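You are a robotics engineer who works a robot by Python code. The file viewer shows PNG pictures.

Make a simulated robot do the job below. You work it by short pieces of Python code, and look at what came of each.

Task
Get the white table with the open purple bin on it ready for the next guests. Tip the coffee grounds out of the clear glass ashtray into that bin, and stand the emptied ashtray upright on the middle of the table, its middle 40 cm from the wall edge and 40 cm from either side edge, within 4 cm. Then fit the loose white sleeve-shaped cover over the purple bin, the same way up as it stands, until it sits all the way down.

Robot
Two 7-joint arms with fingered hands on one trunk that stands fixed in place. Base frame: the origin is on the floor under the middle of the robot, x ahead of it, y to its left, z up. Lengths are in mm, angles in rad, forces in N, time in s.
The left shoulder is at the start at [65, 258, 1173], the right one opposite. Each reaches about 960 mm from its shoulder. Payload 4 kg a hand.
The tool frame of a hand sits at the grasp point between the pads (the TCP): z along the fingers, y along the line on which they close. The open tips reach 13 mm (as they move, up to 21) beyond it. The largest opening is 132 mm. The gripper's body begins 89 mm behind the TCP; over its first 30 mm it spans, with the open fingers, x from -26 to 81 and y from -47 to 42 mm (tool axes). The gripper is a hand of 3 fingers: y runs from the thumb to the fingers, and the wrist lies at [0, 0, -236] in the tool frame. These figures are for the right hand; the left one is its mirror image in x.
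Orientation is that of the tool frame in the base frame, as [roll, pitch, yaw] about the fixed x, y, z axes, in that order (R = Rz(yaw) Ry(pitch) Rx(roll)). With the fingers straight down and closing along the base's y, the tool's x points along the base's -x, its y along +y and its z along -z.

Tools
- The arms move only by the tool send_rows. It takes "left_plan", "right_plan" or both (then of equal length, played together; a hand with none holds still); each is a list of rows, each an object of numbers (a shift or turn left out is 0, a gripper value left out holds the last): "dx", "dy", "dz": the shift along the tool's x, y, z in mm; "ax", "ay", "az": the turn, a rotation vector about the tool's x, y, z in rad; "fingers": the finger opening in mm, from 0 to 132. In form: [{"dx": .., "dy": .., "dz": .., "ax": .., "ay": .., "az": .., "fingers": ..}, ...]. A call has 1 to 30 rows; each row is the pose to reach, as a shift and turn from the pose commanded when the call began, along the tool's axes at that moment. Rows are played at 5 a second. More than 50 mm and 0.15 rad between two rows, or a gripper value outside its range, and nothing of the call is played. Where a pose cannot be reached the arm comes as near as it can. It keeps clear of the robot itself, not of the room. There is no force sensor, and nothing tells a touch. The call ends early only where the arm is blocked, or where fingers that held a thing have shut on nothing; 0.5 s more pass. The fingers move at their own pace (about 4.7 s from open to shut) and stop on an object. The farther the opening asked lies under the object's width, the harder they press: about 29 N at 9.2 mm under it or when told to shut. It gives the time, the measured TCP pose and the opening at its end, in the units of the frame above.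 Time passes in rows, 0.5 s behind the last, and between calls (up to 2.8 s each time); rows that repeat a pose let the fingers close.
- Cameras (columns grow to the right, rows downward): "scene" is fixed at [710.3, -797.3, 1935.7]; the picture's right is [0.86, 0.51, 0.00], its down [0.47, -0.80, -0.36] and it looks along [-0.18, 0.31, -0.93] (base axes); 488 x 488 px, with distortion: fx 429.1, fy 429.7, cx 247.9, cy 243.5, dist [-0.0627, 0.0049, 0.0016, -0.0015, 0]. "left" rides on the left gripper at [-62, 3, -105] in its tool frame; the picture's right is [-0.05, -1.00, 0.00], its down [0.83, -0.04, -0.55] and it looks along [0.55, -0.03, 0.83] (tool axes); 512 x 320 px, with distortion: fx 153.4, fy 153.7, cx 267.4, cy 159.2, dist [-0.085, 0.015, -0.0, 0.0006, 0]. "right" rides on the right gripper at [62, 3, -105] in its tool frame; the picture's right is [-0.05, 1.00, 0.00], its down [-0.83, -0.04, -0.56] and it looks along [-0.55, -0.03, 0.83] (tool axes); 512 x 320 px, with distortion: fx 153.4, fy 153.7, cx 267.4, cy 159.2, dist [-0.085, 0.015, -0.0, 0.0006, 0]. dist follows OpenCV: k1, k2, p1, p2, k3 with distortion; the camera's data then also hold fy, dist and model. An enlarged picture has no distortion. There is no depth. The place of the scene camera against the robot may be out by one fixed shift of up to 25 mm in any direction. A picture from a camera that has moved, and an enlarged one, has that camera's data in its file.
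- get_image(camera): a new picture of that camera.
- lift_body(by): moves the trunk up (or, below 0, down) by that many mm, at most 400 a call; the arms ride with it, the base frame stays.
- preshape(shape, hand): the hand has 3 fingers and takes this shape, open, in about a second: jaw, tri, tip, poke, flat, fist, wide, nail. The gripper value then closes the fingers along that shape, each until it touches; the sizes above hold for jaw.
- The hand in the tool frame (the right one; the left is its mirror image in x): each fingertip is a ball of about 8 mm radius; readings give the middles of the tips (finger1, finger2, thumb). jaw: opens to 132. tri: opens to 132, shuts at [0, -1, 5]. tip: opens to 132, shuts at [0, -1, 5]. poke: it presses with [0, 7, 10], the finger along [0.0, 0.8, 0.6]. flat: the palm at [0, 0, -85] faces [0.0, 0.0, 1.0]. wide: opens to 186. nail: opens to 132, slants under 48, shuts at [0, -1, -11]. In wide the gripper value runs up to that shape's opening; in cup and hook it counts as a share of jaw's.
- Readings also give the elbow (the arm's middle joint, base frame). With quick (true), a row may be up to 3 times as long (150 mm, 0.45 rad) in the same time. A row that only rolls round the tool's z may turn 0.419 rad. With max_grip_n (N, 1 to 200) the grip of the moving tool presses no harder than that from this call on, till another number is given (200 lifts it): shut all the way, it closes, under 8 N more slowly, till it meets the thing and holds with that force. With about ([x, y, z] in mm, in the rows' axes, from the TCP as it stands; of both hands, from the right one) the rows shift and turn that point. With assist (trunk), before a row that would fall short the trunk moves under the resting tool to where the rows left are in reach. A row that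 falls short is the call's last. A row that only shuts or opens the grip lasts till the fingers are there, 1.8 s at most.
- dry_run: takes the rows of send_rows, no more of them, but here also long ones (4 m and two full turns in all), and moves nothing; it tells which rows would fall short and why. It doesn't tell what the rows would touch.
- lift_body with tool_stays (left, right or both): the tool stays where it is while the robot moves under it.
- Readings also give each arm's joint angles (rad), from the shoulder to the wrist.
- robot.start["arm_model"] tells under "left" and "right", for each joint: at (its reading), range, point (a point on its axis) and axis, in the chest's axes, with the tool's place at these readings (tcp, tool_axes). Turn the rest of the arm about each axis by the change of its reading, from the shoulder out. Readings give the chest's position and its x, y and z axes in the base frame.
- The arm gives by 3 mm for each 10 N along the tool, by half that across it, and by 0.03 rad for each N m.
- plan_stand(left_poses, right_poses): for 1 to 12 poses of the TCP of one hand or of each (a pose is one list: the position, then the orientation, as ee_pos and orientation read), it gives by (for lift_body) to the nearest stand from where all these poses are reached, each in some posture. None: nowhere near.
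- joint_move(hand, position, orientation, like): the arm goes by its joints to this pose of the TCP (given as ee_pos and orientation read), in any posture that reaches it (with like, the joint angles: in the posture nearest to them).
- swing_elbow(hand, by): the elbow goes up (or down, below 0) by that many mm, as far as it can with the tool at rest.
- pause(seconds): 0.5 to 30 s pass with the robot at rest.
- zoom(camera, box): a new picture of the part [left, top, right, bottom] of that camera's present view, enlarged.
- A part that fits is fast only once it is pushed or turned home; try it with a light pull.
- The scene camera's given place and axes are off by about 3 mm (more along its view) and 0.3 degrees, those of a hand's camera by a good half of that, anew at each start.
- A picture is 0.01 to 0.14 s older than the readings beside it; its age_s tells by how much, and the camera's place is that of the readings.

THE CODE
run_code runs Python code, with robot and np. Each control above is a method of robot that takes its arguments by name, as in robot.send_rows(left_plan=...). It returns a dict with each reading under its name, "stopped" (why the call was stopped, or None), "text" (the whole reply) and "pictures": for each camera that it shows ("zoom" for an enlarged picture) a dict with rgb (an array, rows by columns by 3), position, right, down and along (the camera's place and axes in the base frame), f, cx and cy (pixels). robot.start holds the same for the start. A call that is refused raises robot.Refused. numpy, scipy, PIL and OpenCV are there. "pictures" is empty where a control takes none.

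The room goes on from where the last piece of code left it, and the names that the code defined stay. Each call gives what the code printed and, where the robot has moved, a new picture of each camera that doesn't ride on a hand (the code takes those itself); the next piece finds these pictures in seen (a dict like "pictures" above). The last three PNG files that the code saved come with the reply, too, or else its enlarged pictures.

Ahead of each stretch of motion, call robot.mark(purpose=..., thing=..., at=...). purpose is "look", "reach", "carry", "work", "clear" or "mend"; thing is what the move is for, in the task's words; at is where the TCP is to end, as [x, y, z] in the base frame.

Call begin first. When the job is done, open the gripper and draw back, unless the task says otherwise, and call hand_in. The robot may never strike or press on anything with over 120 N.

Request:
begin()

```text
The code runs in /workdir/runs/start0.
clock: 0.0
left_ee_pos: [531.5, -98.4, 1224.0]
left_orientation: [3.139, -0.002, -3.141]
left_opening: 131.9
left_shape: jaw
left_fingertips: [[-11.5, 74.2, 5.2], [11.8, 74.0, 4.9], [-0.2, -75.0, 4.2]]
left_joint angles: [2.079, -0.028, -1.19, 1.262, 1.81, -2.011, 2.983]
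left_elbow: [378.8, 219.2, 1299.4]
right_ee_pos: [412.8, -530.4, 1251.2]
right_orientation: [3.138, -0.003, -3.14]
right_opening: 131.8
right_shape: jaw
right_fingertips: [[11.9, 73.7, 4.9], [-12.5, 73.5, 4.6], [0.4, -75.3, 4.1]]
right_joint angles: [0.387, 2.211, -0.024, 1.47, -0.955, 1.831, 1.471]
right_elbow: [49.2, -533.1, 1376.2]
trunk travel left (down, up): [-208.0, 254.0]
chest position: [29.3, -1.5, 1178.3]
chest axes: [[0.9857, 0.0008, -0.1684], [-0.0004, 1.0, 0.0024], [0.1684, -0.0023, 0.9857]]
at 0 s; pictures: scene
```

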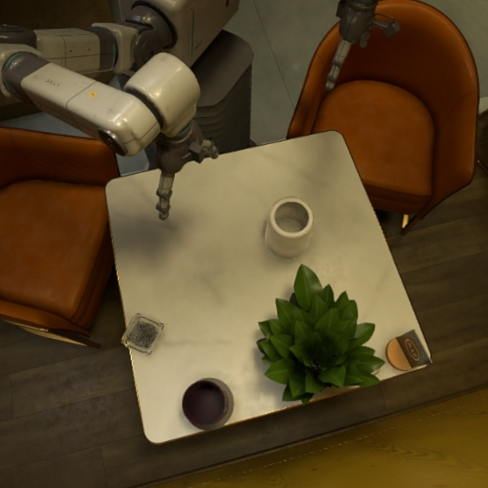

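```python
import json
from PIL import Image
st=robot.start
print(st.keys())
p=st['pictures']['scene']
print({k:(v if k!='rgb' else v.shape) for k,v in p.items()})
print(json.dumps(st['arm_model'])[:5000])
def save(pic,name): Image.fromarray(np.asarray(pic['rgb']).astype(np.uint8)).save(name)
Z={}
for n,b in dict(ash=[103,294,183,374],bin=[168,364,248,444],cover=[249,186,329,266]).items():
    r=robot.zoom(camera='scene',box=b); Z[n]=r['pictures']['zoom']; save(Z[n],n+'.png')
    print({k:(v if k!='rgb' else v.shape) for k,v in Z[n].items()})
```

```text
dict_keys(['stopped', 'text', 'clock', 'left_ee_pos', 'left_orientation', 'left_opening', 'left_shape', 'left_fingertips', 'left_joint angles', 'left_elbow', 'right_ee_pos', 'right_orientation', 'right_opening', 'right_shape', 'right_fingertips', 'right_joint angles', 'right_elbow', 'trunk travel left (down, up)', 'chest position', 'chest axes', 'pictures', 'arm_model'])
{'position': array([ 710.3, -797.3, 1935.7]), 'right': array([0.8619, 0.5071, 0.    ]), 'down': array([ 0.4727, -0.8035, -0.362 ]), 'along': array([-0.1835,  0.312 , -0.9322]), 'f': 429.1, 'cx': 247.9, 'cy': 243.5, 'fy': 429.7, 'dist': array([-0.0627,  0.0049,  0.0016, -0.0015,  0.    ]), 'model': 'radial', 'age_s': 0.122, 'rgb': (488, 488, 3)}
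{"left": {"at": [2.07904, -0.02827, -1.18944, 1.2624, 1.80956, -2.01079, 2.98207], "range": [[-1.15192, 2.96706], [-0.40143, 2.56563], [-2.56563, 2.56563], [0.03491, 2.51327], [-2.86234, 2.86234], [-2.00713, 2.00713], [-3.00197, 3.00197]], "point": [[35.7, 187.5, -0.1], [35.7, 261.0, -0.2], [124.5, 258.2, 49.7], [325.3, 222.4, 175.9], [361.6, 124.3, 241.0], [442.4, -91.1, 365.3], [451.8, -91.3, 311.1]], "axis": [[-0.0004, -1.0, 0.0024], [-0.4897, 0.0023, 0.8719], [-0.8715, 0.0275, -0.4896], [0.4452, -0.3741, -0.8135], [-0.0688, 0.8916, -0.4476], [-0.9728, -0.1595, -0.1683], [-0.171, 0.0037, 0.9853]], "slides": [false, false, false, false, false, false, false], "tcp": [482.8, -92.0, 132.4], "tool_axes": [[-0.9853, -0.0007, -0.171], [-0.0001, 1.0, -0.0037], [0.171, -0.0037, -0.9853]]}, "right": {"at": [0.38799, 2.21098, -0.02478, 1.46887, -0.95435, 1.83068, 1.47044], "range": [[-1.15192, 2.96706], [-0.40143, 2.56563], [-2.56563, 2.56563], [0.03491, 2.51327], [-2.86234, 2.86234], [-2.00713, 2.00713], [-3.00197, 3.00197]], "point": [[35.6, -181.8, 0.8], [35.5, -255.4, 1.0], [12.3, -336.9, 57.4], [-12.6, -527.7, 200.6], [84.9, -564.2, 266.6], [320.1, -523.6, 373.2], [329.5, -523.8, 319.0]], "axis": [[-0.0004, -1.0, 0.0024], [-0.9243, -0.0005, -0.3817], [-0.2283, -0.8006, 0.554], [-0.2828, 0.599, 0.7491], [0.9035, -0.0957, 0.4177], [0.0991, 0.995, 0.0136], [0.1707, -0.0036, -0.9853]], "slides": [false, false, false, false, false, false, false], "tcp": [360.5, -524.5, 140.3], "tool_axes": [[-0.9853, -0.0002, -0.1707], [0.0004, 1.0, -0.0035], [0.1707, -0.0036, -0.9853]]}}
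{'position': array([ 710.3, -797.3, 1935.7]), 'right': array([0.8619, 0.5071, 0.    ]), 'down': array([ 0.4727, -0.8035, -0.362 ]), 'along': array([-0.1835,  0.312 , -0.9322]), 'f': 2572.6, 'cx': 877.2, 'cy': -302.1, 'age_s': 0.122, 'rgb': (488, 488, 3)}
{'position': array([ 710.3, -797.3, 1935.7]), 'right': array([0.8619, 0.5071, 0.    ]), 'down': array([ 0.4727, -0.8035, -0.362 ]), 'along': array([-0.1835,  0.312 , -0.9322]), 'f': 2551.2, 'cx': 483.6, 'cy': -717.9, 'age_s': 0.122, 'rgb': (488, 488, 3)}
{'position': array([ 710.3, -797.3, 1935.7]), 'right': array([0.8619, 0.5071, 0.    ]), 'down': array([ 0.4727, -0.8035, -0.362 ]), 'along': array([-0.1835,  0.312 , -0.9322]), 'f': 2605.3, 'cx': -6.8, 'cy': 350.7, 'age_s': 0.122, 'rgb': (488, 488, 3)}
at 0 s; pictures: ash.png, bin.png, cover.png
```

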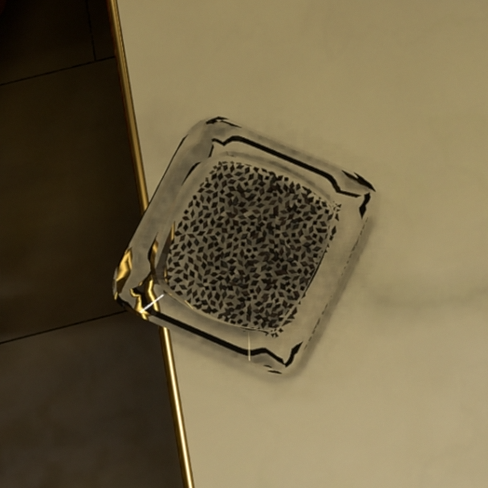

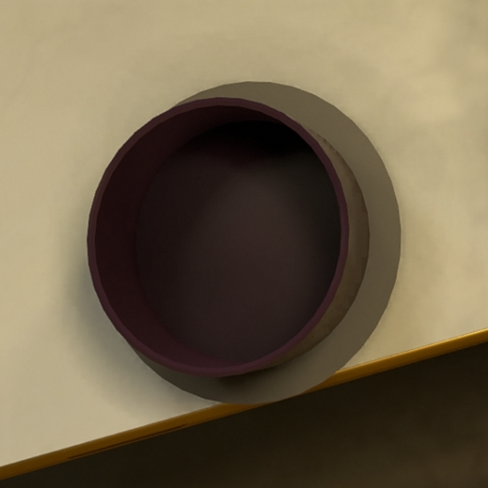

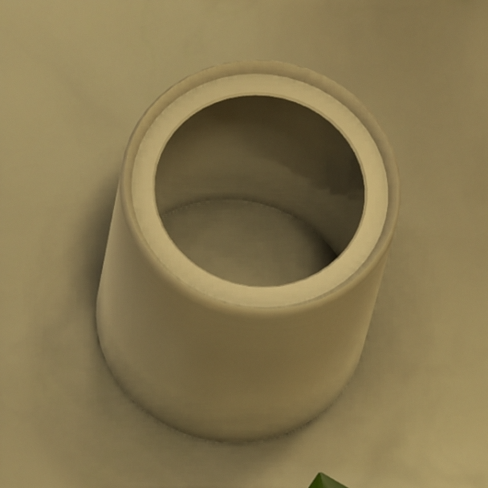

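```python
P0={}
for c in ['left','right']:
    r=robot.get_image(camera=c); P0[c]=r['pictures'][c]
    print({k:(v if k!='rgb' else v.shape) for k,v in P0[c].items()})
    Image.fromarray(P0[c]['rgb']).resize((1536,960),Image.LANCZOS).save(c+'0.png')
r=robot.zoom(camera='scene',box=[0,0,488,488]); Z['full']=r['pictures']['zoom']
print({k:(v if k!='rgb' else v.shape) for k,v in Z['full'].items()})
Image.fromarray(p['rgb']).resize((1464,1464),Image.LANCZOS).save('scene0.png')
```

```text
{'position': array([ 594.4,  -95.4, 1328.7]), 'right': array([ 0.0527, -0.9986, -0.0013]), 'down': array([-0.8299, -0.0445,  0.5562]), 'along': array([-0.5554, -0.0282, -0.8311]), 'f': 153.4, 'cx': 267.4, 'cy': 159.2, 'fy': 153.7, 'dist': array([-0.085 ,  0.015 , -0.    ,  0.0006,  0.    ]), 'model': 'radial', 'age_s': 0.132, 'rgb': (320, 512, 3)}
{'position': array([ 352.3, -526.7, 1355.7]), 'right': array([0.0528, 0.9986, 0.0012]), 'down': array([ 0.8315, -0.0446,  0.5538]), 'along': array([ 0.5531, -0.0283, -0.8327]), 'f': 153.4, 'cx': 267.4, 'cy': 159.2, 'fy': 153.7, 'dist': array([-0.085 ,  0.015 , -0.    ,  0.0006,  0.    ]), 'model': 'radial', 'age_s': 0.132, 'rgb': (320, 512, 3)}
{'position': array([ 710.3, -797.3, 1935.7]), 'right': array([0.8619, 0.5071, 0.    ]), 'down': array([ 0.4727, -0.8035, -0.362 ]), 'along': array([-0.1835,  0.312 , -0.9322]), 'f': 410.4, 'cx': 247.0, 'cy': 244.4, 'age_s': 0.122, 'rgb': (488, 488, 3)}
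at 0 s; pictures: left0.png, right0.png, scene0.png
```

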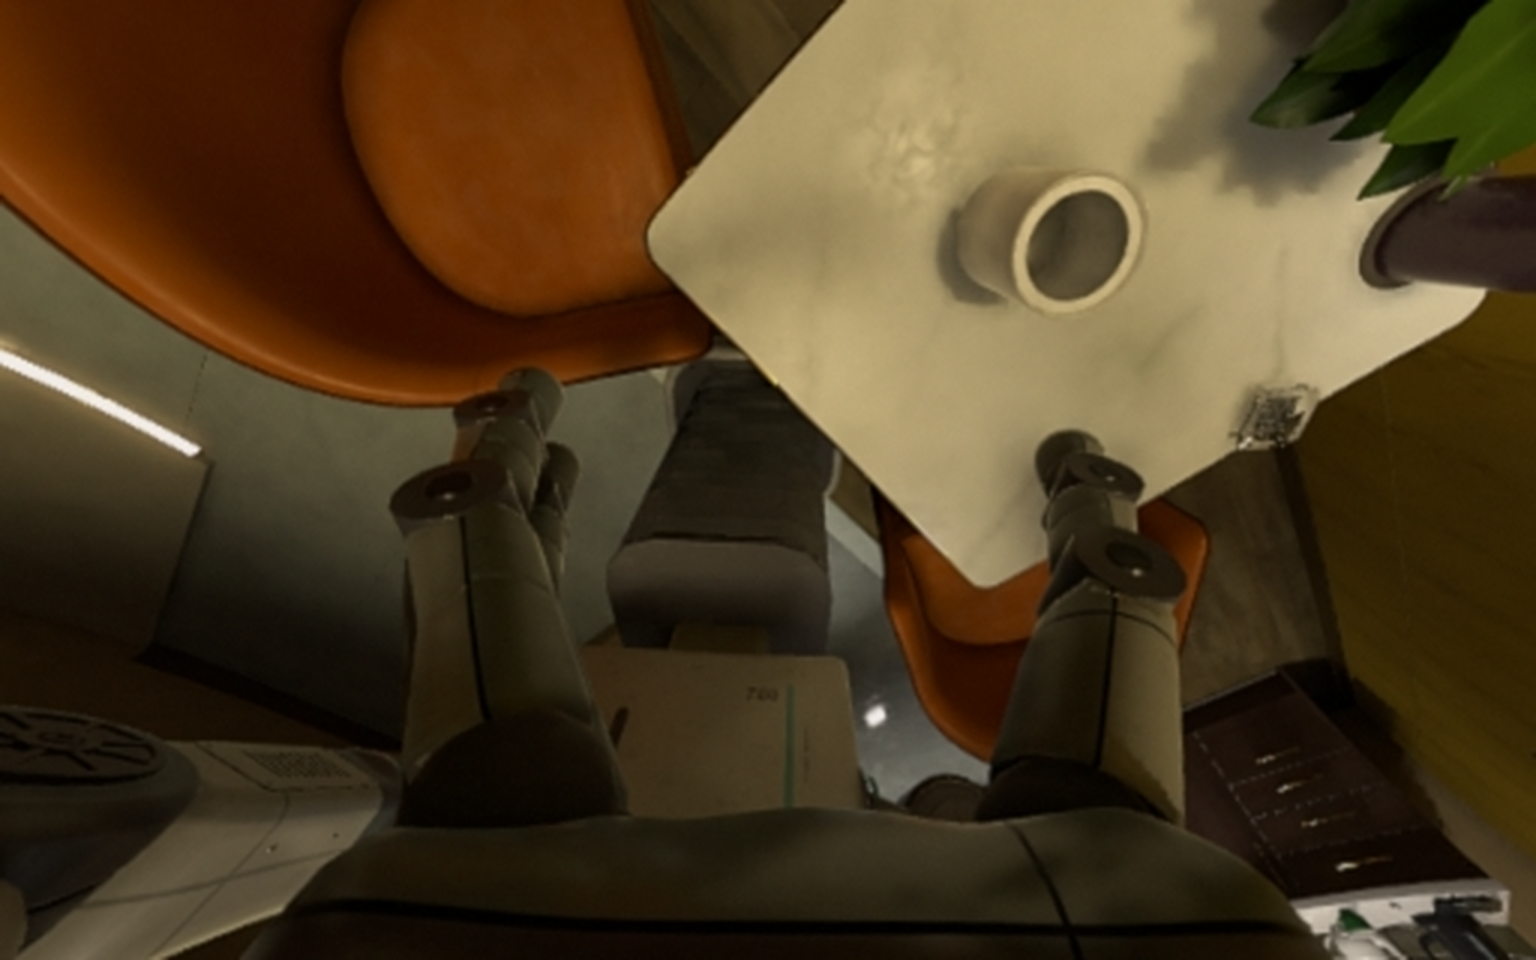

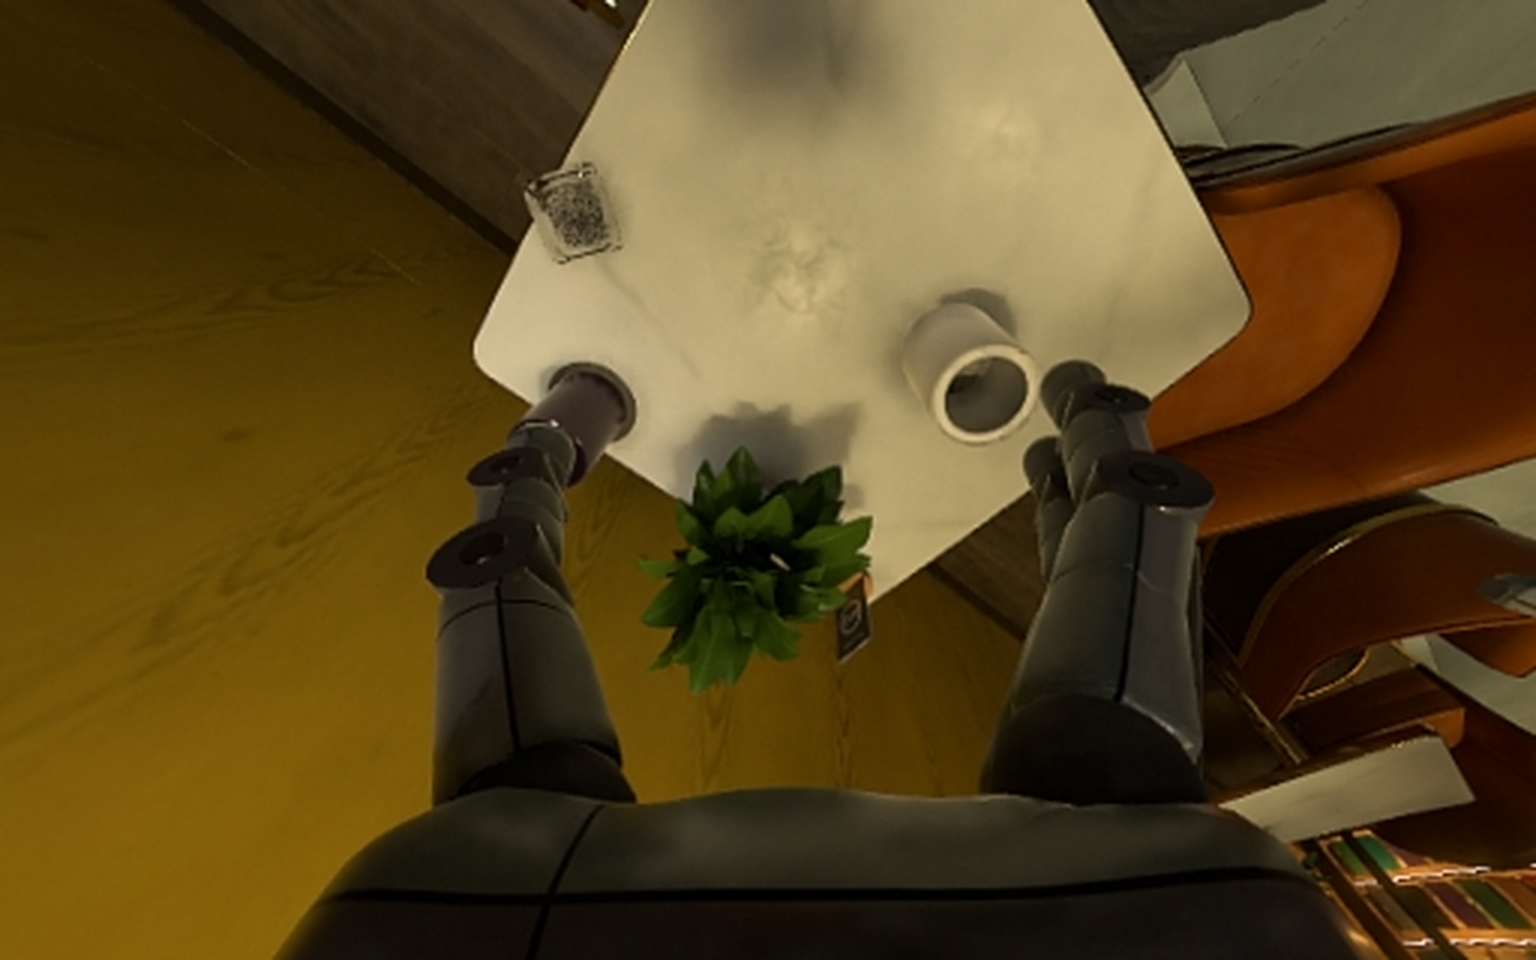

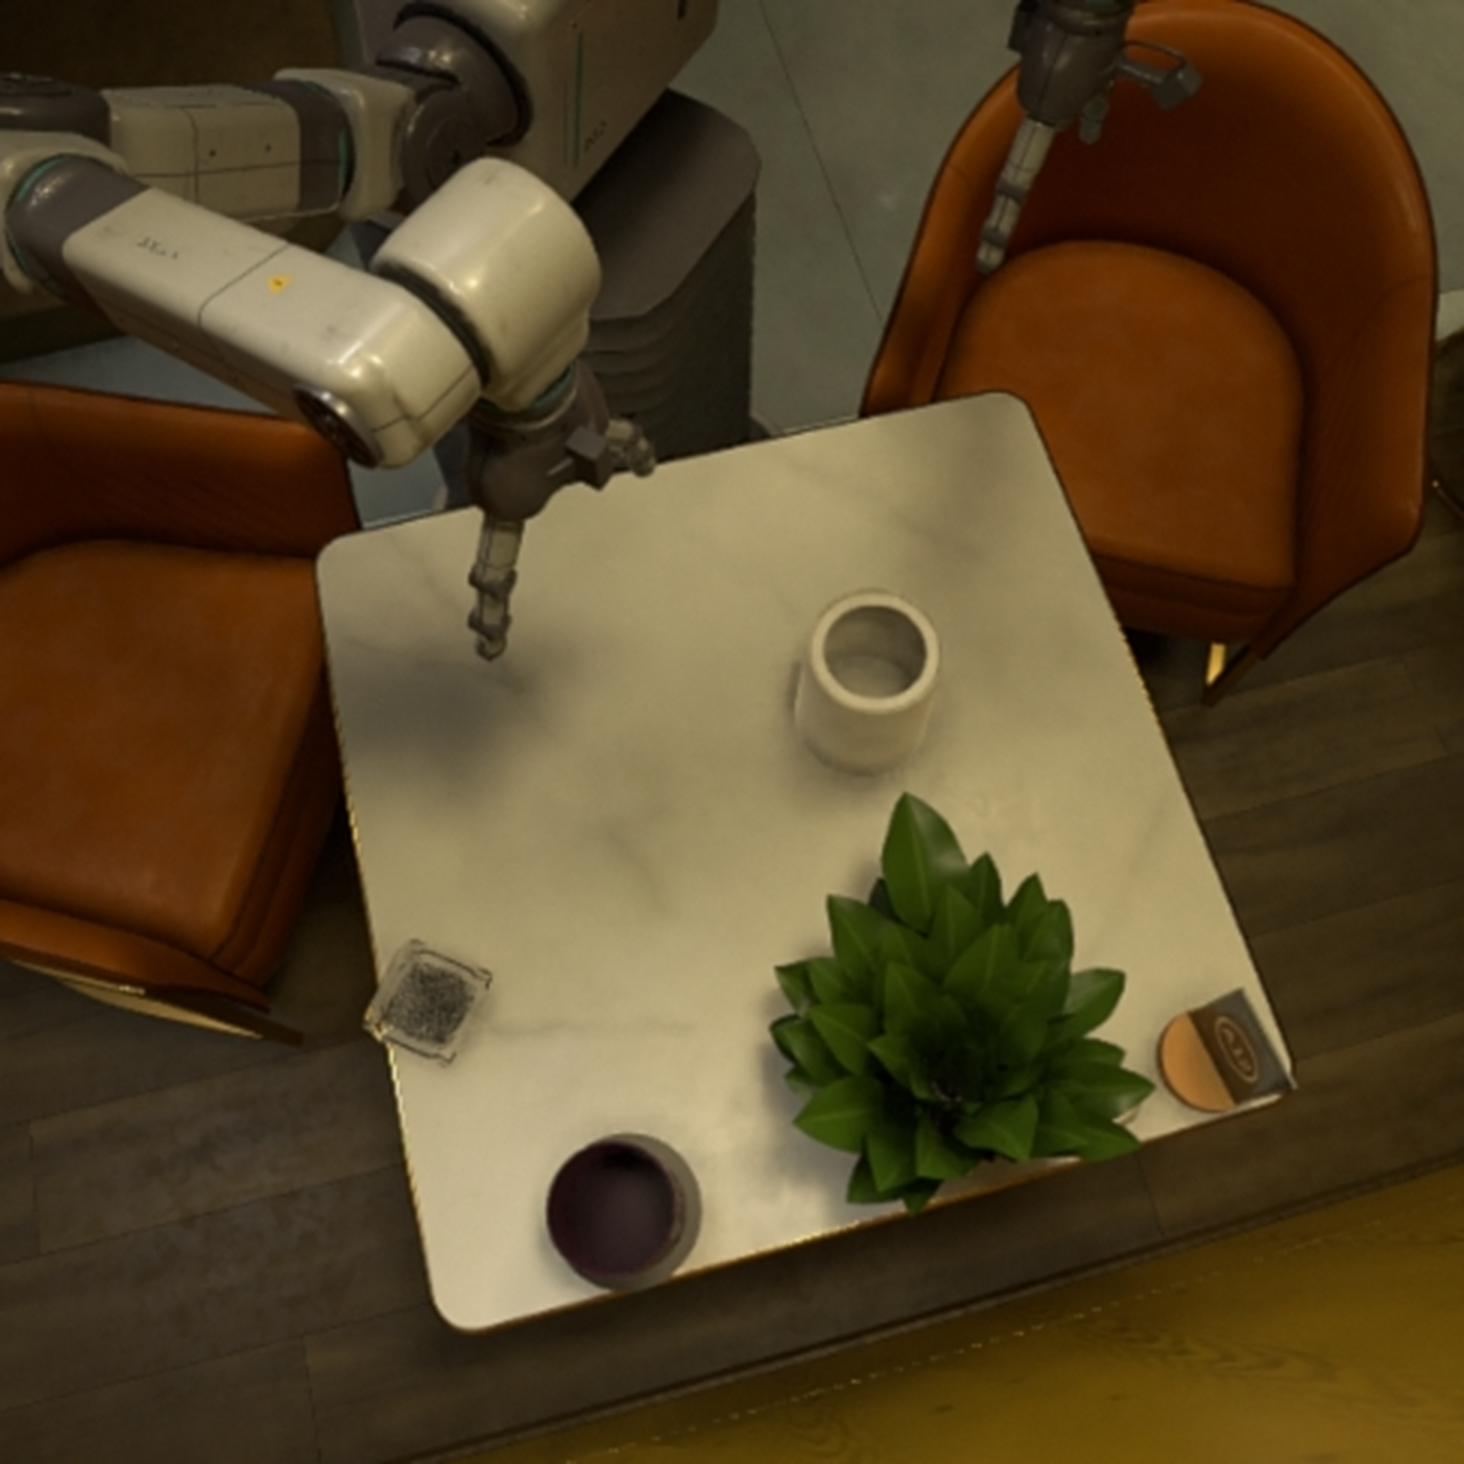

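```python
def zm(cam,box,name,scale=1):
    r=robot.zoom(camera=cam,box=box); z=r['pictures']['zoom']; Z[name]=z
    im=Image.fromarray(z['rgb'])
    if scale!=1: im=im.resize((im.width*scale,im.height*scale),Image.LANCZOS)
    im.save(name+'.png'); print(name,z['rgb'].shape,z['f'],z['cx'],z['cy'])
    return z
zm('right',[162,41,222,101],'r_ash',2)
zm('right',[158,108,222,172],'r_bin',2)
zm('right',[292,92,356,156],'r_cov',2)
```

```text
r_ash (320, 512, 3) 705.2 627.3 592.4
r_bin (320, 512, 3) 729.8 639.6 256.5
r_cov (320, 512, 3) 733.9 -24.3 335.2
at 0 s; pictures: r_ash.png, r_bin.png, r_cov.png
```

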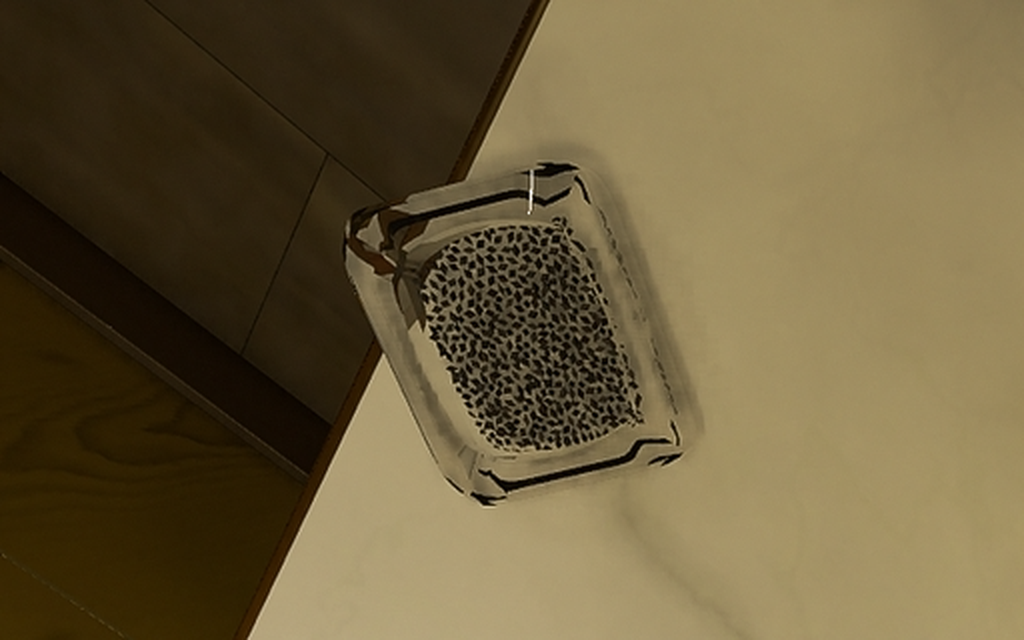

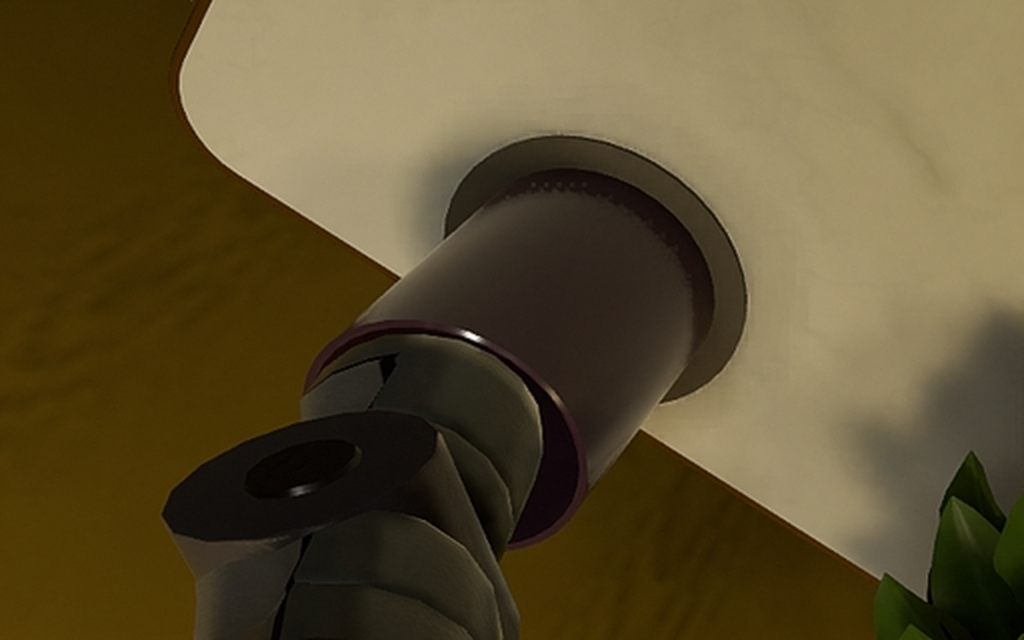

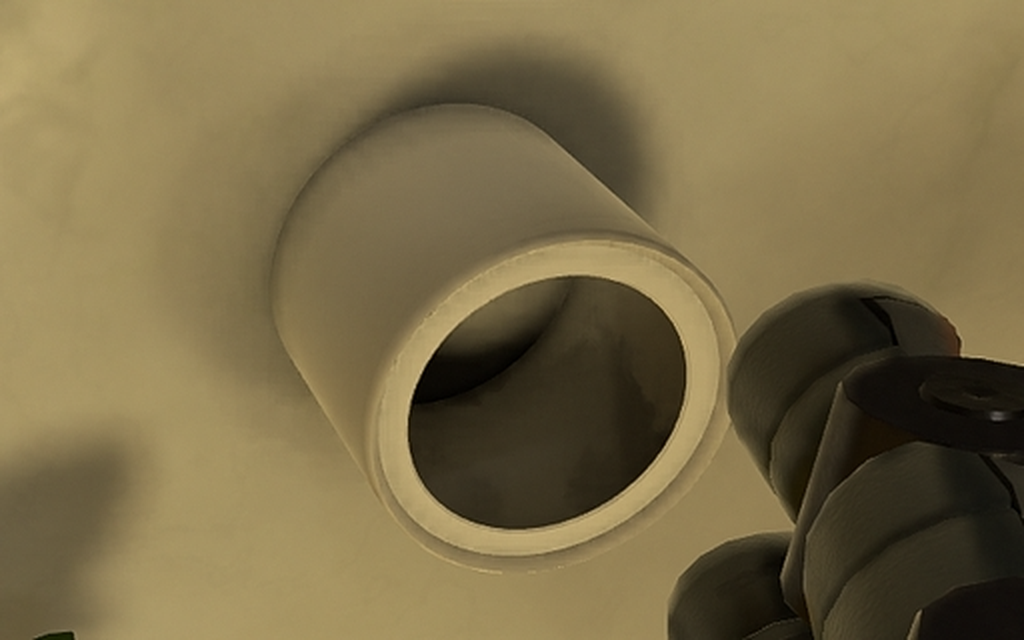

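```python
zm('left',[397,112,452,167],'l_ash',2)
zm('left',[442,40,512,110],'l_bin',2)
zm('left',[310,42,390,122],'l_cov',2)
```

```text
l_ash (320, 512, 3) 800.2 -640.9 274.8
l_bin (320, 512, 3) 612.6 -681.8 537.9
l_cov (320, 512, 3) 538.2 -56.0 451.7
at 0 s; pictures: l_ash.png, l_bin.png, l_cov.png
```

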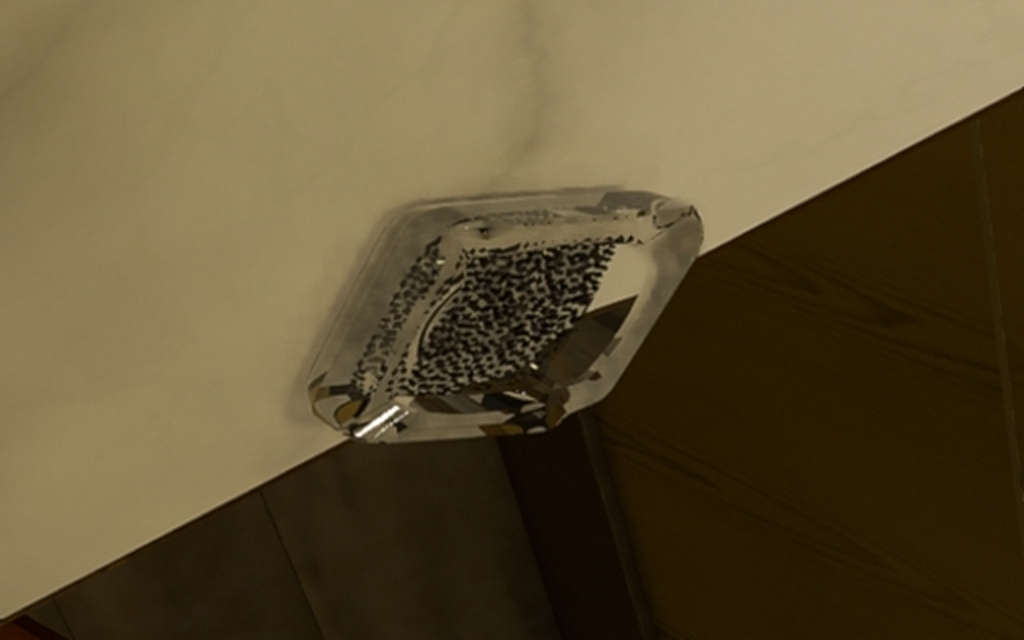

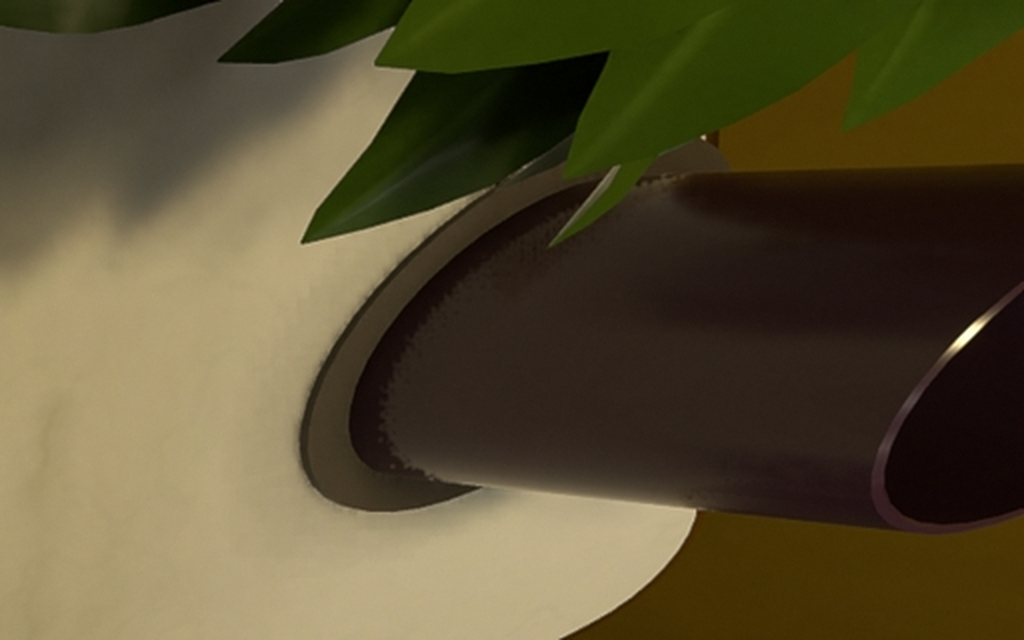

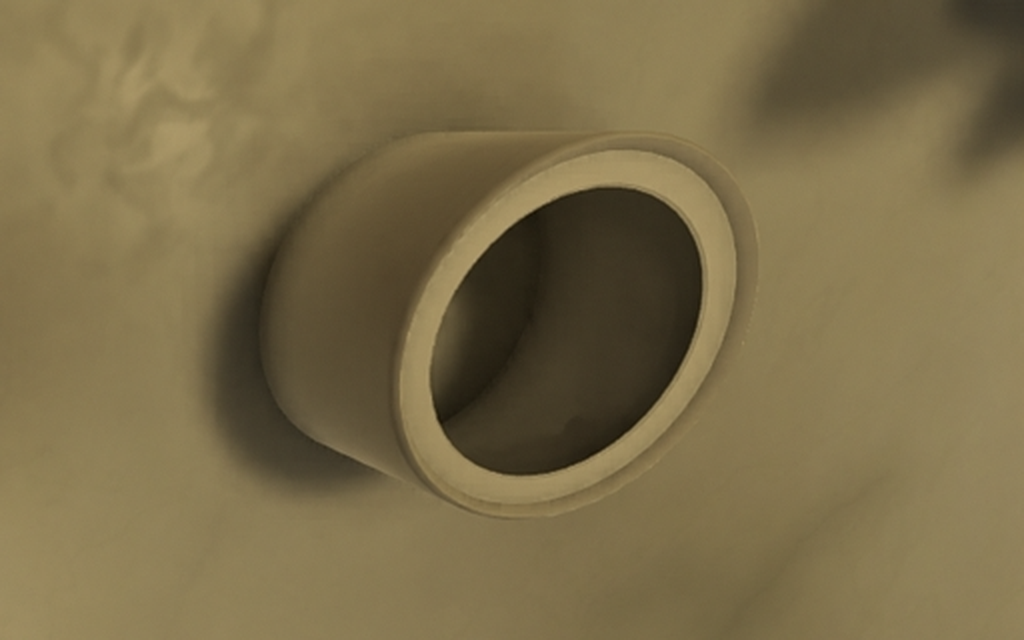

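```python
import cv2
from scipy.optimize import least_squares
from scipy.spatial.transform import Rotation as Rot
from scipy.ndimage import map_coordinates, gaussian_filter
def camR(pic):
    R=np.array([pic['right'],pic['down'],pic['along']],float).T
    u,s,vt=np.linalg.svd(R); return u@vt
def Kof(pic):
    return np.array([[pic['f'],0,pic['cx']],[0,pic.get('fy',pic['f']),pic['cy']],[0,0,1.]])
def rays(pic,uv):
    uv=np.asarray(uv,float).reshape(-1,1,2)
    d=np.asarray(pic.get('dist',np.zeros(5)),float)
    n=cv2.undistortPointsIter(uv,Kof(pic),d,None,None,(3,100,1e-10)).reshape(-1,2)
    v=np.c_[n,np.ones(len(n))]@camR(pic).T
    return v/np.linalg.norm(v,axis=1,keepdims=True)
def onz(pic,uv,z,off=np.zeros(3)):
    v=rays(pic,uv); o=np.array(pic['position'])+off
    return o+v*((z-o[2])/v[:,2])[:,None]
def proj(pic,X,off=np.zeros(3)):
    X=np.asarray(X,float).reshape(-1,3)
    c=(X-np.array(pic['position'])-off)@camR(pic)
    d=np.asarray(pic.get('dist',np.zeros(5)),float)
    uv,_=cv2.projectPoints(c,np.zeros(3),np.zeros(3),Kof(pic),d)
    return uv.reshape(-1,2)
def tri(obs):
    A=np.zeros((3,3));b=np.zeros(3)
    for pic,uv in obs:
        v=rays(pic,uv)[0];M=np.eye(3)-np.outer(v,v);A+=M;b+=M@np.array(pic['position'])
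    X=np.linalg.solve(A,b)
    return X,[np.linalg.norm(np.cross(X-pic['position'],rays(pic,uv)[0])) for pic,uv in obs]
def gray(pic,s=0.7): return gaussian_filter(pic['rgb'].astype(float).mean(2),s)
def edge_along(g,p0,n,w,sign=0):
    t=np.arange(-w,w+.01,.2)
    pts=p0[None]+t[:,None]*n[None]
    v=map_coordinates(g,[pts[:,1],pts[:,0]],order=3,mode='nearest')
    dv=np.gradient(v)
    sc=np.abs(dv) if sign==0 else sign*dv
    i=np.argmax(sc); return pts[i],sc[i]*5
def ell_edge(pic,pts,w=3,sign=0,N=72):
    e=cv2.fitEllipse(np.asarray(pts,np.float32))
    (cx,cy),(a,b),an=e; an=np.radians(an)
    R=np.array([[np.cos(an),-np.sin(an)],[np.sin(an),np.cos(an)]])
    g=gray(pic); out=[]
    for t in np.linspace(0,2*np.pi,N,endpoint=False):
        q=np.array([cx,cy])+R@np.array([a/2*np.cos(t),b/2*np.sin(t)])
        n=R@np.array([b*np.cos(t),a*np.sin(t)]);n/=np.linalg.norm(n)
        out.append(edge_along(g,q,n,w,sign)[0])
    return np.array(out)
E={}
E['cover']=ell_edge(Z['cover'],[(260,96),(365,190),(260,287),(155,188),(187,122),(333,260)],5,1)
E['r_cov']=ell_edge(Z['r_cov'],np.array([(580,276),(686,372),(520,528),(409,430),(460,322),(630,484)])/2,6,1)
E['l_cov']=ell_edge(Z['l_cov'],np.array([(612,187),(702,275),(525,475),(431,385),(490,248),(650,405)])/2,6,1)
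def circfit(P):
    A=np.c_[2*P[:,:2],np.ones(len(P))];s=np.linalg.lstsq(A,(P[:,:2]**2).sum(1),rcond=None)[0]
    r=np.sqrt(s[2]+s[0]**2+s[1]**2);return s[:2],r,np.std(np.linalg.norm(P[:,:2]-s[:2],axis=1))
np.set_printoptions(precision=2,suppress=True,linewidth=150)
for z in [860,880,900,920,940]:
    print(z,[ (n,)+tuple(np.round(x,2) for x in circfit(onz(Z[n],E[n],z))) for n in E])
```

```text
860 [('cover', array([ 562.63, -308.34]), np.float64(47.71), np.float64(0.1)), ('r_cov', array([ 578.91, -322.68]), np.float64(49.29), np.float64(0.1)), ('l_cov', array([ 557.65, -358.63]), np.float64(49.71), np.float64(0.1))]
880 [('cover', array([ 565.38, -317.43]), np.float64(46.82), np.float64(0.1)), ('r_cov', array([ 569.77, -330.91]), np.float64(47.3), np.float64(0.09)), ('l_cov', array([ 559.22, -347.39]), np.float64(47.59), np.float64(0.09))]
900 [('cover', array([ 568.12, -326.52]), np.float64(45.93), np.float64(0.1)), ('r_cov', array([ 560.62, -339.14]), np.float64(45.31), np.float64(0.09)), ('l_cov', array([ 560.79, -336.16]), np.float64(45.46), np.float64(0.09))]
920 [('cover', array([ 570.87, -335.61]), np.float64(45.05), np.float64(0.1)), ('r_cov', array([ 551.48, -347.37]), np.float64(43.32), np.float64(0.09)), ('l_cov', array([ 562.36, -324.93]), np.float64(43.34), np.float64(0.09))]
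940 [('cover', array([ 573.61, -344.71]), np.float64(44.16), np.float64(0.1)), ('r_cov', array([ 542.34, -355.61]), np.float64(41.34), np.float64(0.08)), ('l_cov', array([ 563.92, -313.7 ]), np.float64(41.22), np.float64(0.08))]
at 0 s; pictures: none, as the robot has not moved
```

```python
for z in [720,740,750,760]:
    print(z)
    print(' R',onz(P0['right'],np.array([(474,350),(1251,310),(650,0),(1087,0),(880,600)])/3,z)[:,:2].round().tolist())
    print(' L',onz(P0['left'],np.array([(648,240),(985,586),(1484,300),(840,0)])/3,z)[:,:2].round().tolist())
    print(' S',onz(p,np.array([(445,1320),(1020,398),(322,548),(1290,1090)])/3,z)[:,:2].round().tolist())
```

```text
720
 R [[526.0, -1016.0], [521.0, 109.0], [173.0, -675.0], [192.0, -219.0], [1081.0, -406.0]]
 L [[523.0, 89.0], [-44.0, -481.0], [535.0, -1048.0], [756.0, -123.0]]
 S [[526.0, -996.0], [536.0, 118.0], [-29.0, -439.0], [1089.0, -441.0]]
740
 R [[520.0, -1000.0], [516.0, 89.0], [178.0, -670.0], [197.0, -229.0], [1058.0, -410.0]]
 L [[526.0, 83.0], [-23.0, -468.0], [537.0, -1017.0], [751.0, -122.0]]
 S [[529.0, -993.0], [539.0, 103.0], [-17.0, -445.0], [1083.0, -447.0]]
750
 R [[517.0, -993.0], [513.0, 79.0], [181.0, -668.0], [199.0, -234.0], [1047.0, -412.0]]
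 L [[527.0, 80.0], [-13.0, -462.0], [538.0, -1001.0], [748.0, -122.0]]
 S [[530.0, -991.0], [541.0, 96.0], [-11.0, -448.0], [1080.0, -449.0]]
760
 R [[515.0, -985.0], [511.0, 69.0], [184.0, -666.0], [202.0, -239.0], [1035.0, -414.0]]
 L [[528.0, 77.0], [-2.0, -456.0], [539.0, -985.0], [746.0, -121.0]]
 S [[532.0, -989.0], [542.0, 88.0], [-5.0, -451.0], [1077.0, -452.0]]
at 0 s; pictures: none, as the robot has not moved
```

```python
P0['scene']=p
C0=np.array([522,-458]);a0=np.radians(45)
def tab_pt(k,s,C=C0,a=a0,h=398,z=750):
    n=np.array([np.cos(a+k*np.pi/2),np.sin(a+k*np.pi/2)]);t=np.array([-n[1],n[0]])
    return np.r_[C+n*h+t*s,z]
TE=[]
offs={'scene':np.array([-8,-12,0.]),'left':np.zeros(3),'right':np.zeros(3)}
tiles=[]
for cam in ['scene','right','left']:
    pic=P0[cam];H,W=pic['rgb'].shape[:2]
    for k in range(4):
        for s in [-300,-100,100,300]:
            X=tab_pt(k,s)
            if ((X-pic['position'])@pic['along'])<100: continue
            u,v=proj(pic,X,offs[cam])[0]
            if not(8<u<W-8 and 8<v<H-8): continue
            hw=40 if cam=='scene' else 28
            u=np.clip(u,hw,W-hw);v=np.clip(v,hw,H-hw)
            z=robot.zoom(camera=cam,box=[int(u-hw),int(v-hw),int(u+hw),int(v+hw)])['pictures']['zoom']
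            g=gray(z,1.0); im=z['rgb'].copy()
            for ds in [-45,-30,-15,0,15,30,45]:
                q=proj(z,tab_pt(k,s+ds),offs[cam])[0]; q2=proj(z,tab_pt(k,s+ds,h=408),offs[cam])[0]
                if not(15<q[0]<g.shape[1]-15 and 15<q[1]<g.shape[0]-15): continue
                n=q2-q;L=np.linalg.norm(n);n/=L
                e,sc=edge_along(g,q,n,L*1.2,-1)
                if sc>12:
                    TE.append((cam,k,z,e)); cv2.circle(im,tuple(int(round(x)) for x in e),3,(255,0,0),-1)
            tiles.append(cv2.resize(im,(256,200)))
print(len(TE),len(tiles))
while len(tiles)%6: tiles.append(tiles[0]*0)
Image.fromarray(np.vstack([np.hstack(tiles[i:i+6]) for i in range(0,len(tiles),6)])).save('tiles.png')
for cam in offs:
    for k in range(4):
        n=np.array([np.cos(a0+k*np.pi/2),np.sin(a0+k*np.pi/2)]);t=np.array([-n[1],n[0]])
        L=[onz(z,e,750,offs[cam])[0,:2]-C0 for c,kk,z,e in TE if c==cam and kk==k]
        print(cam,k,[(int(l@t),round(float(l@n),1)) for l in L][::2])
```

```text
224 39
scene 0 [(-345, 396.2), (-315, 396.1), (-285, 396.0), (-254, 395.9), (-130, 395.4), (-100, 395.1), (-69, 397.0), (54, 396.7), (85, 396.5), (114, 396.4), (145, 394.2), (269, 394.0), (299, 394.0), (329, 393.8)]
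scene 1 [(-345, 390.6), (-315, 390.6), (-284, 390.5), (-254, 390.5), (-129, 390.2), (-100, 390.2), (-69, 390.1), (54, 389.8), (99, 387.4), (254, 389.3), (285, 389.1), (314, 389.0), (345, 388.9)]
scene 2 [(-344, 393.2), (-314, 393.2), (-284, 393.1), (-254, 393.0), (-129, 395.2), (-99, 395.2), (-69, 395.0), (55, 391.7), (85, 394.3), (115, 393.7), (145, 394.0), (270, 393.7), (300, 393.6), (330, 391.1)]
scene 3 [(-345, 398.4), (-315, 398.3), (-284, 398.2), (-254, 398.1), (-130, 398.4), (-100, 398.4), (-70, 398.3), (54, 397.9), (254, 396.4), (284, 396.2), (315, 396.2), (344, 396.1)]
left 0 [(255, 394.1), (285, 393.9), (314, 393.9), (345, 393.9)]
left 1 [(-345, 389.9), (-315, 390.0), (-285, 390.1), (-255, 389.9), (-130, 389.4), (-100, 389.3), (-70, 388.9), (54, 388.8), (84, 389.2), (114, 389.4), (144, 389.6), (269, 389.1), (299, 389.2), (329, 388.8)]
left 2 [(-345, 392.5), (-315, 392.1), (-285, 392.1), (-84, 391.0), (-54, 390.9), (70, 390.0), (130, 397.6), (255, 389.6), (285, 389.5), (315, 389.2), (345, 389.1)]
left 3 [(-344, 386.7)]
right 0 [(-344, 394.9), (-314, 394.8), (-284, 394.7), (-254, 394.7), (-129, 394.6), (-99, 394.5), (-69, 394.4), (255, 393.3), (285, 393.2), (315, 393.0), (345, 393.1)]
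right 1 [(-345, 387.4), (-314, 387.2), (-284, 387.2), (-254, 387.0), (-130, 386.6), (-100, 386.4), (-69, 386.3)]
right 2 [(54, 386.9), (84, 386.9), (114, 389.4), (144, 409.7), (269, 386.1), (299, 385.8), (330, 385.8)]
right 3 [(-345, 397.3), (-315, 397.2), (-285, 397.0), (-130, 396.2), (-100, 396.1), (-70, 396.0), (284, 407.5)]
at 0 s; pictures: tiles.png
```

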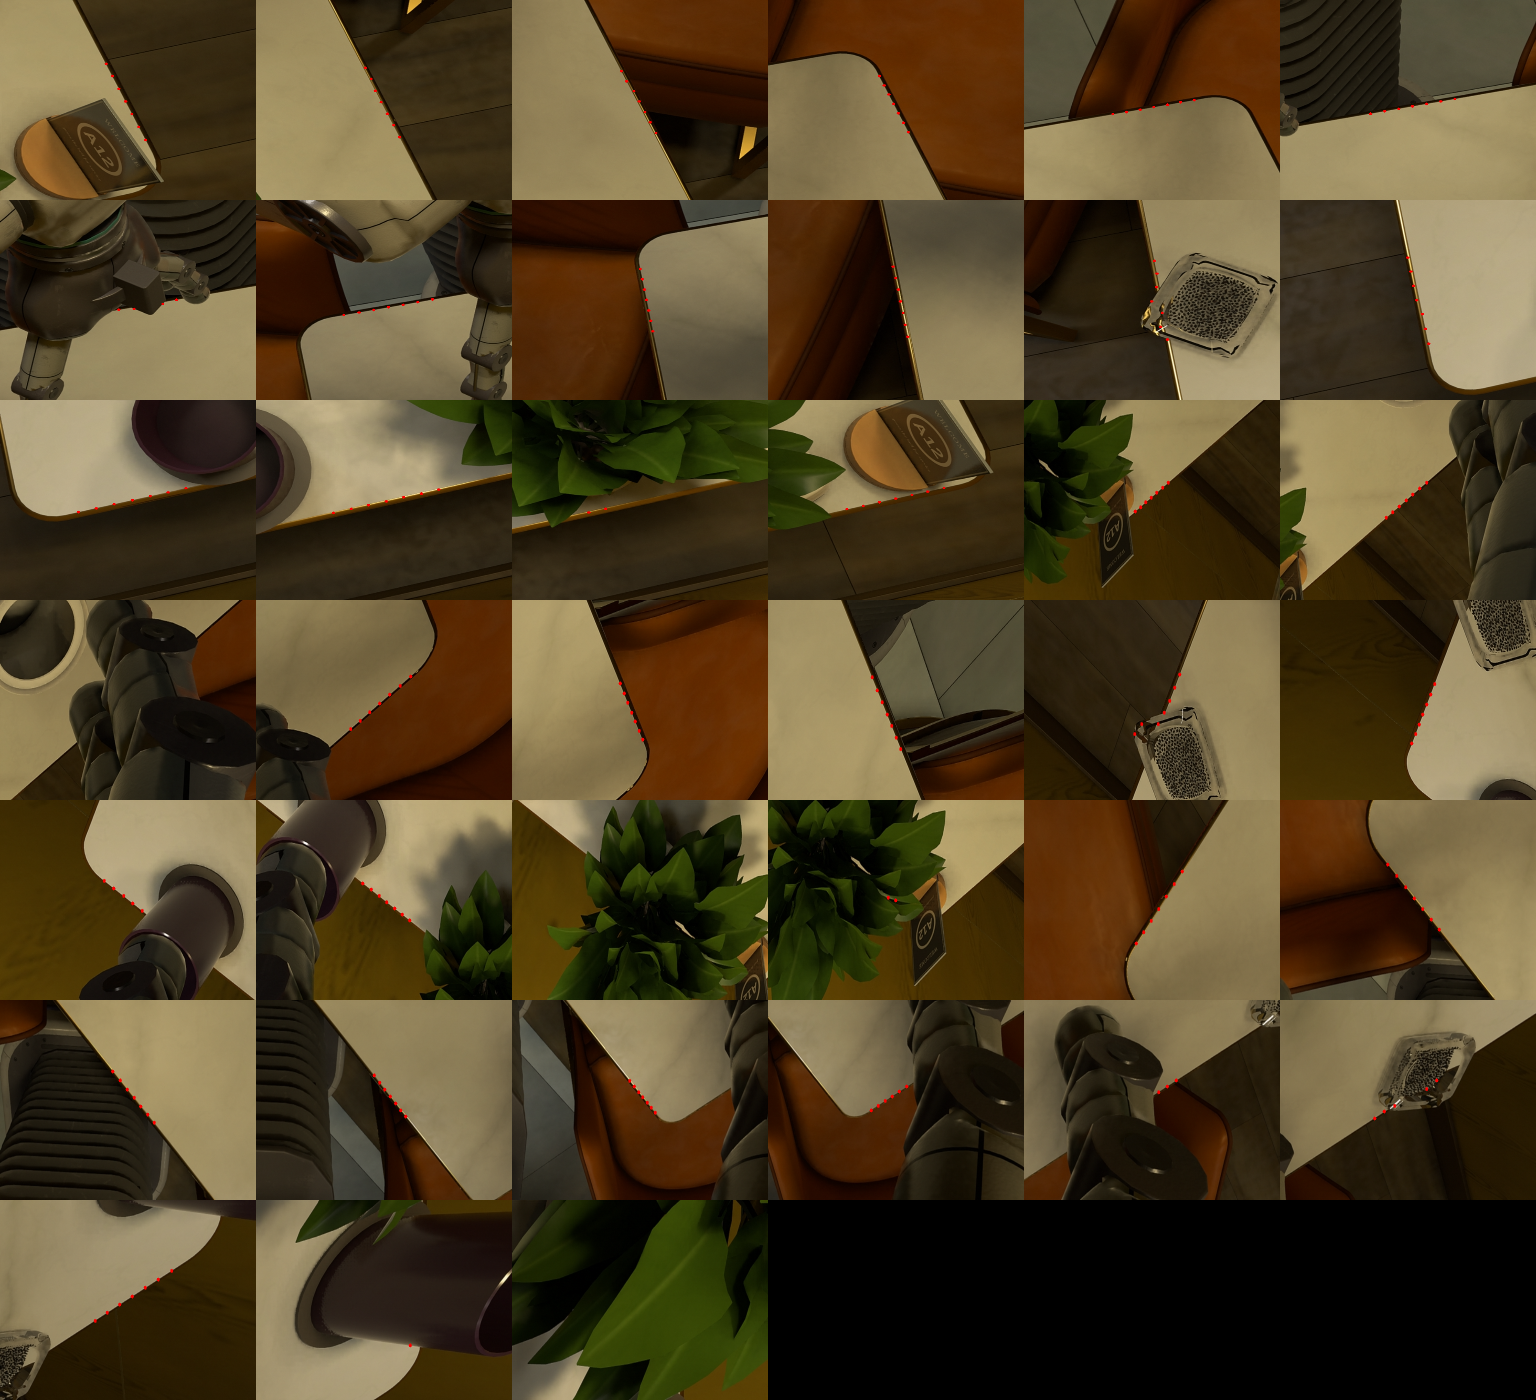

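```python
def corr(pic,dp,dr):
    q=dict(pic);R=Rot.from_rotvec(dr).as_matrix()@camR(pic)
    q['position']=np.array(pic['position'])+dp;q['right'],q['down'],q['along']=R.T
    return q
def d2(l): return (np.array(l,float)-0.5)/2
OBS={ 'covin':[('scene',Z['cover'],E['cover'][::3]),('right',Z['r_cov'],E['r_cov'][::3]),('left',Z['l_cov'],E['l_cov'][::3])],
 'bintop':[('scene',Z['bin'],np.array([(87.5,243),(215,97.5),(349,225),(228,376),(125,140),(105,305),(160,362),(300,127)])),
           ('right',Z['r_bin'],d2([(304,388),(340,337),(400,320),(480,337),(555,400),(587,470),(565,528),(515,548)])),
           ('left',Z['l_bin'],d2([(1020,284),(950,343),(893,420),(872,485),(890,522),(940,533),(1020,518)]))],
 'binbase':[('scene',Z['bin'],np.array([(255,81.5),(401,235),(245,404),(340,111),(385,170),(380,318),(335,372),(180,391)])),
           ('right',Z['r_bin'],d2([(446,235),(480,162),(560,136),(660,165),(728,240),(745,305),(720,372),(665,402)])),
           ('left',Z['l_bin'],d2([(490,192),(400,272),(330,365),(306,440),(330,498),(385,511),(450,500)]))]}
cams=['scene','right','left']
TEg={}
def unpack(x): return {c:(x[6*i:6*i+3],x[6*i+3:6*i+6]/1000) for i,c in enumerate(cams)}
TEr=[(c,k,np.array(z['position']),rays(z,e)[0]) for c,k,z,e in TE]
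def res(x):
    cc=unpack(x);r=[]
    for c in cams:
        r+=list(cc[c][0]/(15 if c=='scene' else 1.5));r+=list(cc[c][1]/(0.004 if c=='scene' else 0.003))
    cx,cy,a,h,z=x[18:23]
    RR={c:Rot.from_rotvec(cc[c][1]).as_matrix() for c in cams}
    for c,k,o,v in TEr:
        v=RR[c]@v;o=o+cc[c][0];X=o+v*(z-o[2])/v[2]
        d=(X[0]-cx)*np.cos(a+k*np.pi/2)+(X[1]-cy)*np.sin(a+k*np.pi/2)-h
        r.append(np.sign(d)*np.sqrt(np.log1p((d/0.4)**2)))
    for j,n in enumerate(OBS):
        ox,oy,oz,rad=x[23+4*j:27+4*j]
        for c,pic,uv in OBS[n]:
            X=onz(corr(pic,*cc[c]),uv,oz); r+=list((np.hypot(X[:,0]-ox,X[:,1]-oy)-rad)/0.5)
    return np.array(r)
x0=np.r_[-8,-12,0,np.zeros(15),525,-460,a0,393,750,561,-338,899,45.5,630,-830,890,50,630,-830,753,70]
s=least_squares(res,x0,x_scale='jac');x=s.x
cov=np.linalg.inv(s.jac.T@s.jac);sd=np.sqrt(np.diag(cov))
print(s.cost);print(x[:18].reshape(3,6));print('table',x[18:23],np.degrees(x[20]),sd[18:23]);print(x[23:].reshape(-1,4));print(sd[23:].reshape(-1,4))
print(res(x)[-46:]*.5)
CC=unpack(x)
```

```text
124.3828609980409
[[-6.65 -8.96 -8.14  1.26 -0.39  0.59]
 [-0.25  0.88  0.97  0.21 -1.63 -0.29]
 [ 0.31 -0.79 -0.89 -0.26 -2.56  1.47]]
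table [ 528.7  -457.92    0.79  390.5   751.79] 45.21972084147891 [1.14 1.29 0.   1.72 2.9 ]
[[ 562.45 -337.2   898.8    45.57]
 [ 610.58 -844.15  896.97   49.32]
 [ 610.38 -844.41  755.26   65.02]]
[[1.14 1.1  2.21 0.2 ]
 [1.54 2.56 2.27 0.25]
 [1.54 2.57 2.85 0.31]]
[ 0.06  0.07  0.22  0.41  0.75 -0.91 -0.42 -0.55  0.28 -0.18  0.09  0.2  -1.77  0.05  0.86 -0.68 -0.11  1.24  0.13 -0.19 -0.21 -0.19  0.86 -0.1
  0.34 -0.08 -0.13 -0.47 -0.13 -0.13  0.75 -0.83 -0.26  0.38  1.53  0.18 -0.08  0.21  0.02  0.88 -0.92 -0.51 -0.25 -0.19 -0.57  0.35]
at 0 s; pictures: none, as the robot has not moved
```

```python
ZC={}
for n in ['ash','bin','cover']: ZC[n]=corr(Z[n],*CC['scene'])
for n in ['r_ash','r_bin','r_cov']: ZC[n]=corr(Z[n],*CC['right'])
for n in ['l_ash','l_bin','l_cov']: ZC[n]=corr(Z[n],*CC['left'])
TZ=751.5;COV=np.array([562.45,-337.2]);BIN=np.array([610.5,-844.3]);MID=np.array([528.7,-457.9])
def rad(pic,uv,z,c): return np.linalg.norm(onz(pic,uv,z)[:,:2]-c,axis=1)
print('cover bottom outer',rad(ZC['cover'],[(97,322),(130,398),(235,441),(330,405)],TZ,COV),rad(ZC['r_cov'],d2([(272,290),(330,158),(450,104)]),TZ,COV),rad(ZC['l_cov'],d2([(261,335),(320,190)]),TZ,COV))
print('cover bottom inner',rad(ZC['cover'],[(165,211),(225,195),(290,215),(333,255)],TZ,COV),rad(ZC['r_cov'],d2([(420,403),(500,372),(565,300)]),TZ,COV))
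print('flat outer',rad(ZC['cover'],[(133,190),(260,74),(388,195),(260,306)],898.8,COV))
print('top outer',rad(ZC['cover'],[(121,185),(260,61),(400,190)],890,COV),rad(ZC['r_cov'],d2([(510,573),(660,510)]),890,COV),rad(ZC['l_cov'],d2([(759,270),(650,465)]),890,COV))
print('bin inner',rad(ZC['bin'],[(96,243),(215,106),(341,225),(228,368)],897,BIN))
print('bin bottom outer',rad(ZC['bin'],[(369,230)],755,BIN),rad(ZC['r_bin'],d2([(570,169),(714,300)]),755,BIN),rad(ZC['l_bin'],d2([(350,420)]),755,BIN))
def ortho(pic,c,z,half=80,s=4):
    g=np.arange(-half,half,1/s);X,Y=np.meshgrid(c[0]+g,c[1]-g)
    uv=proj(pic,np.c_[X.ravel(),Y.ravel(),np.full(X.size,z)]).astype(np.float32)
    return cv2.remap(pic['rgb'],uv[:,0].reshape(X.shape),uv[:,1].reshape(X.shape),cv2.INTER_CUBIC)
A0=onz(ZC['ash'],[(243,245)],770)[0];print(A0)
rows=[]
for z in [TZ,TZ+30]:
    rows.append(np.hstack([ortho(ZC[n],A0,z,80,3) for n in ['ash','r_ash','l_ash']]))
Image.fromarray(np.vstack(rows)).save('o.png')
```

```text
cover bottom outer [64.82 65.09 64.22 65.4 ] [64.19 64.08 64.77] [63.62 64.6 ]
cover bottom inner [63.88 64.98 62.63 61.17] [62.18 62.27 63.34]
flat outer [54.7  56.08 55.97 54.8 ]
top outer [59.69 67.18 62.88] [68.7  68.49] [69.37 68.65]
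bin inner [46.02 46.34 46.67 46.94]
bin bottom outer [51.49] [50.95 51.02] [49.97]
[ 365.19 -786.5   770.  ]
at 0 s; pictures: o.png
```

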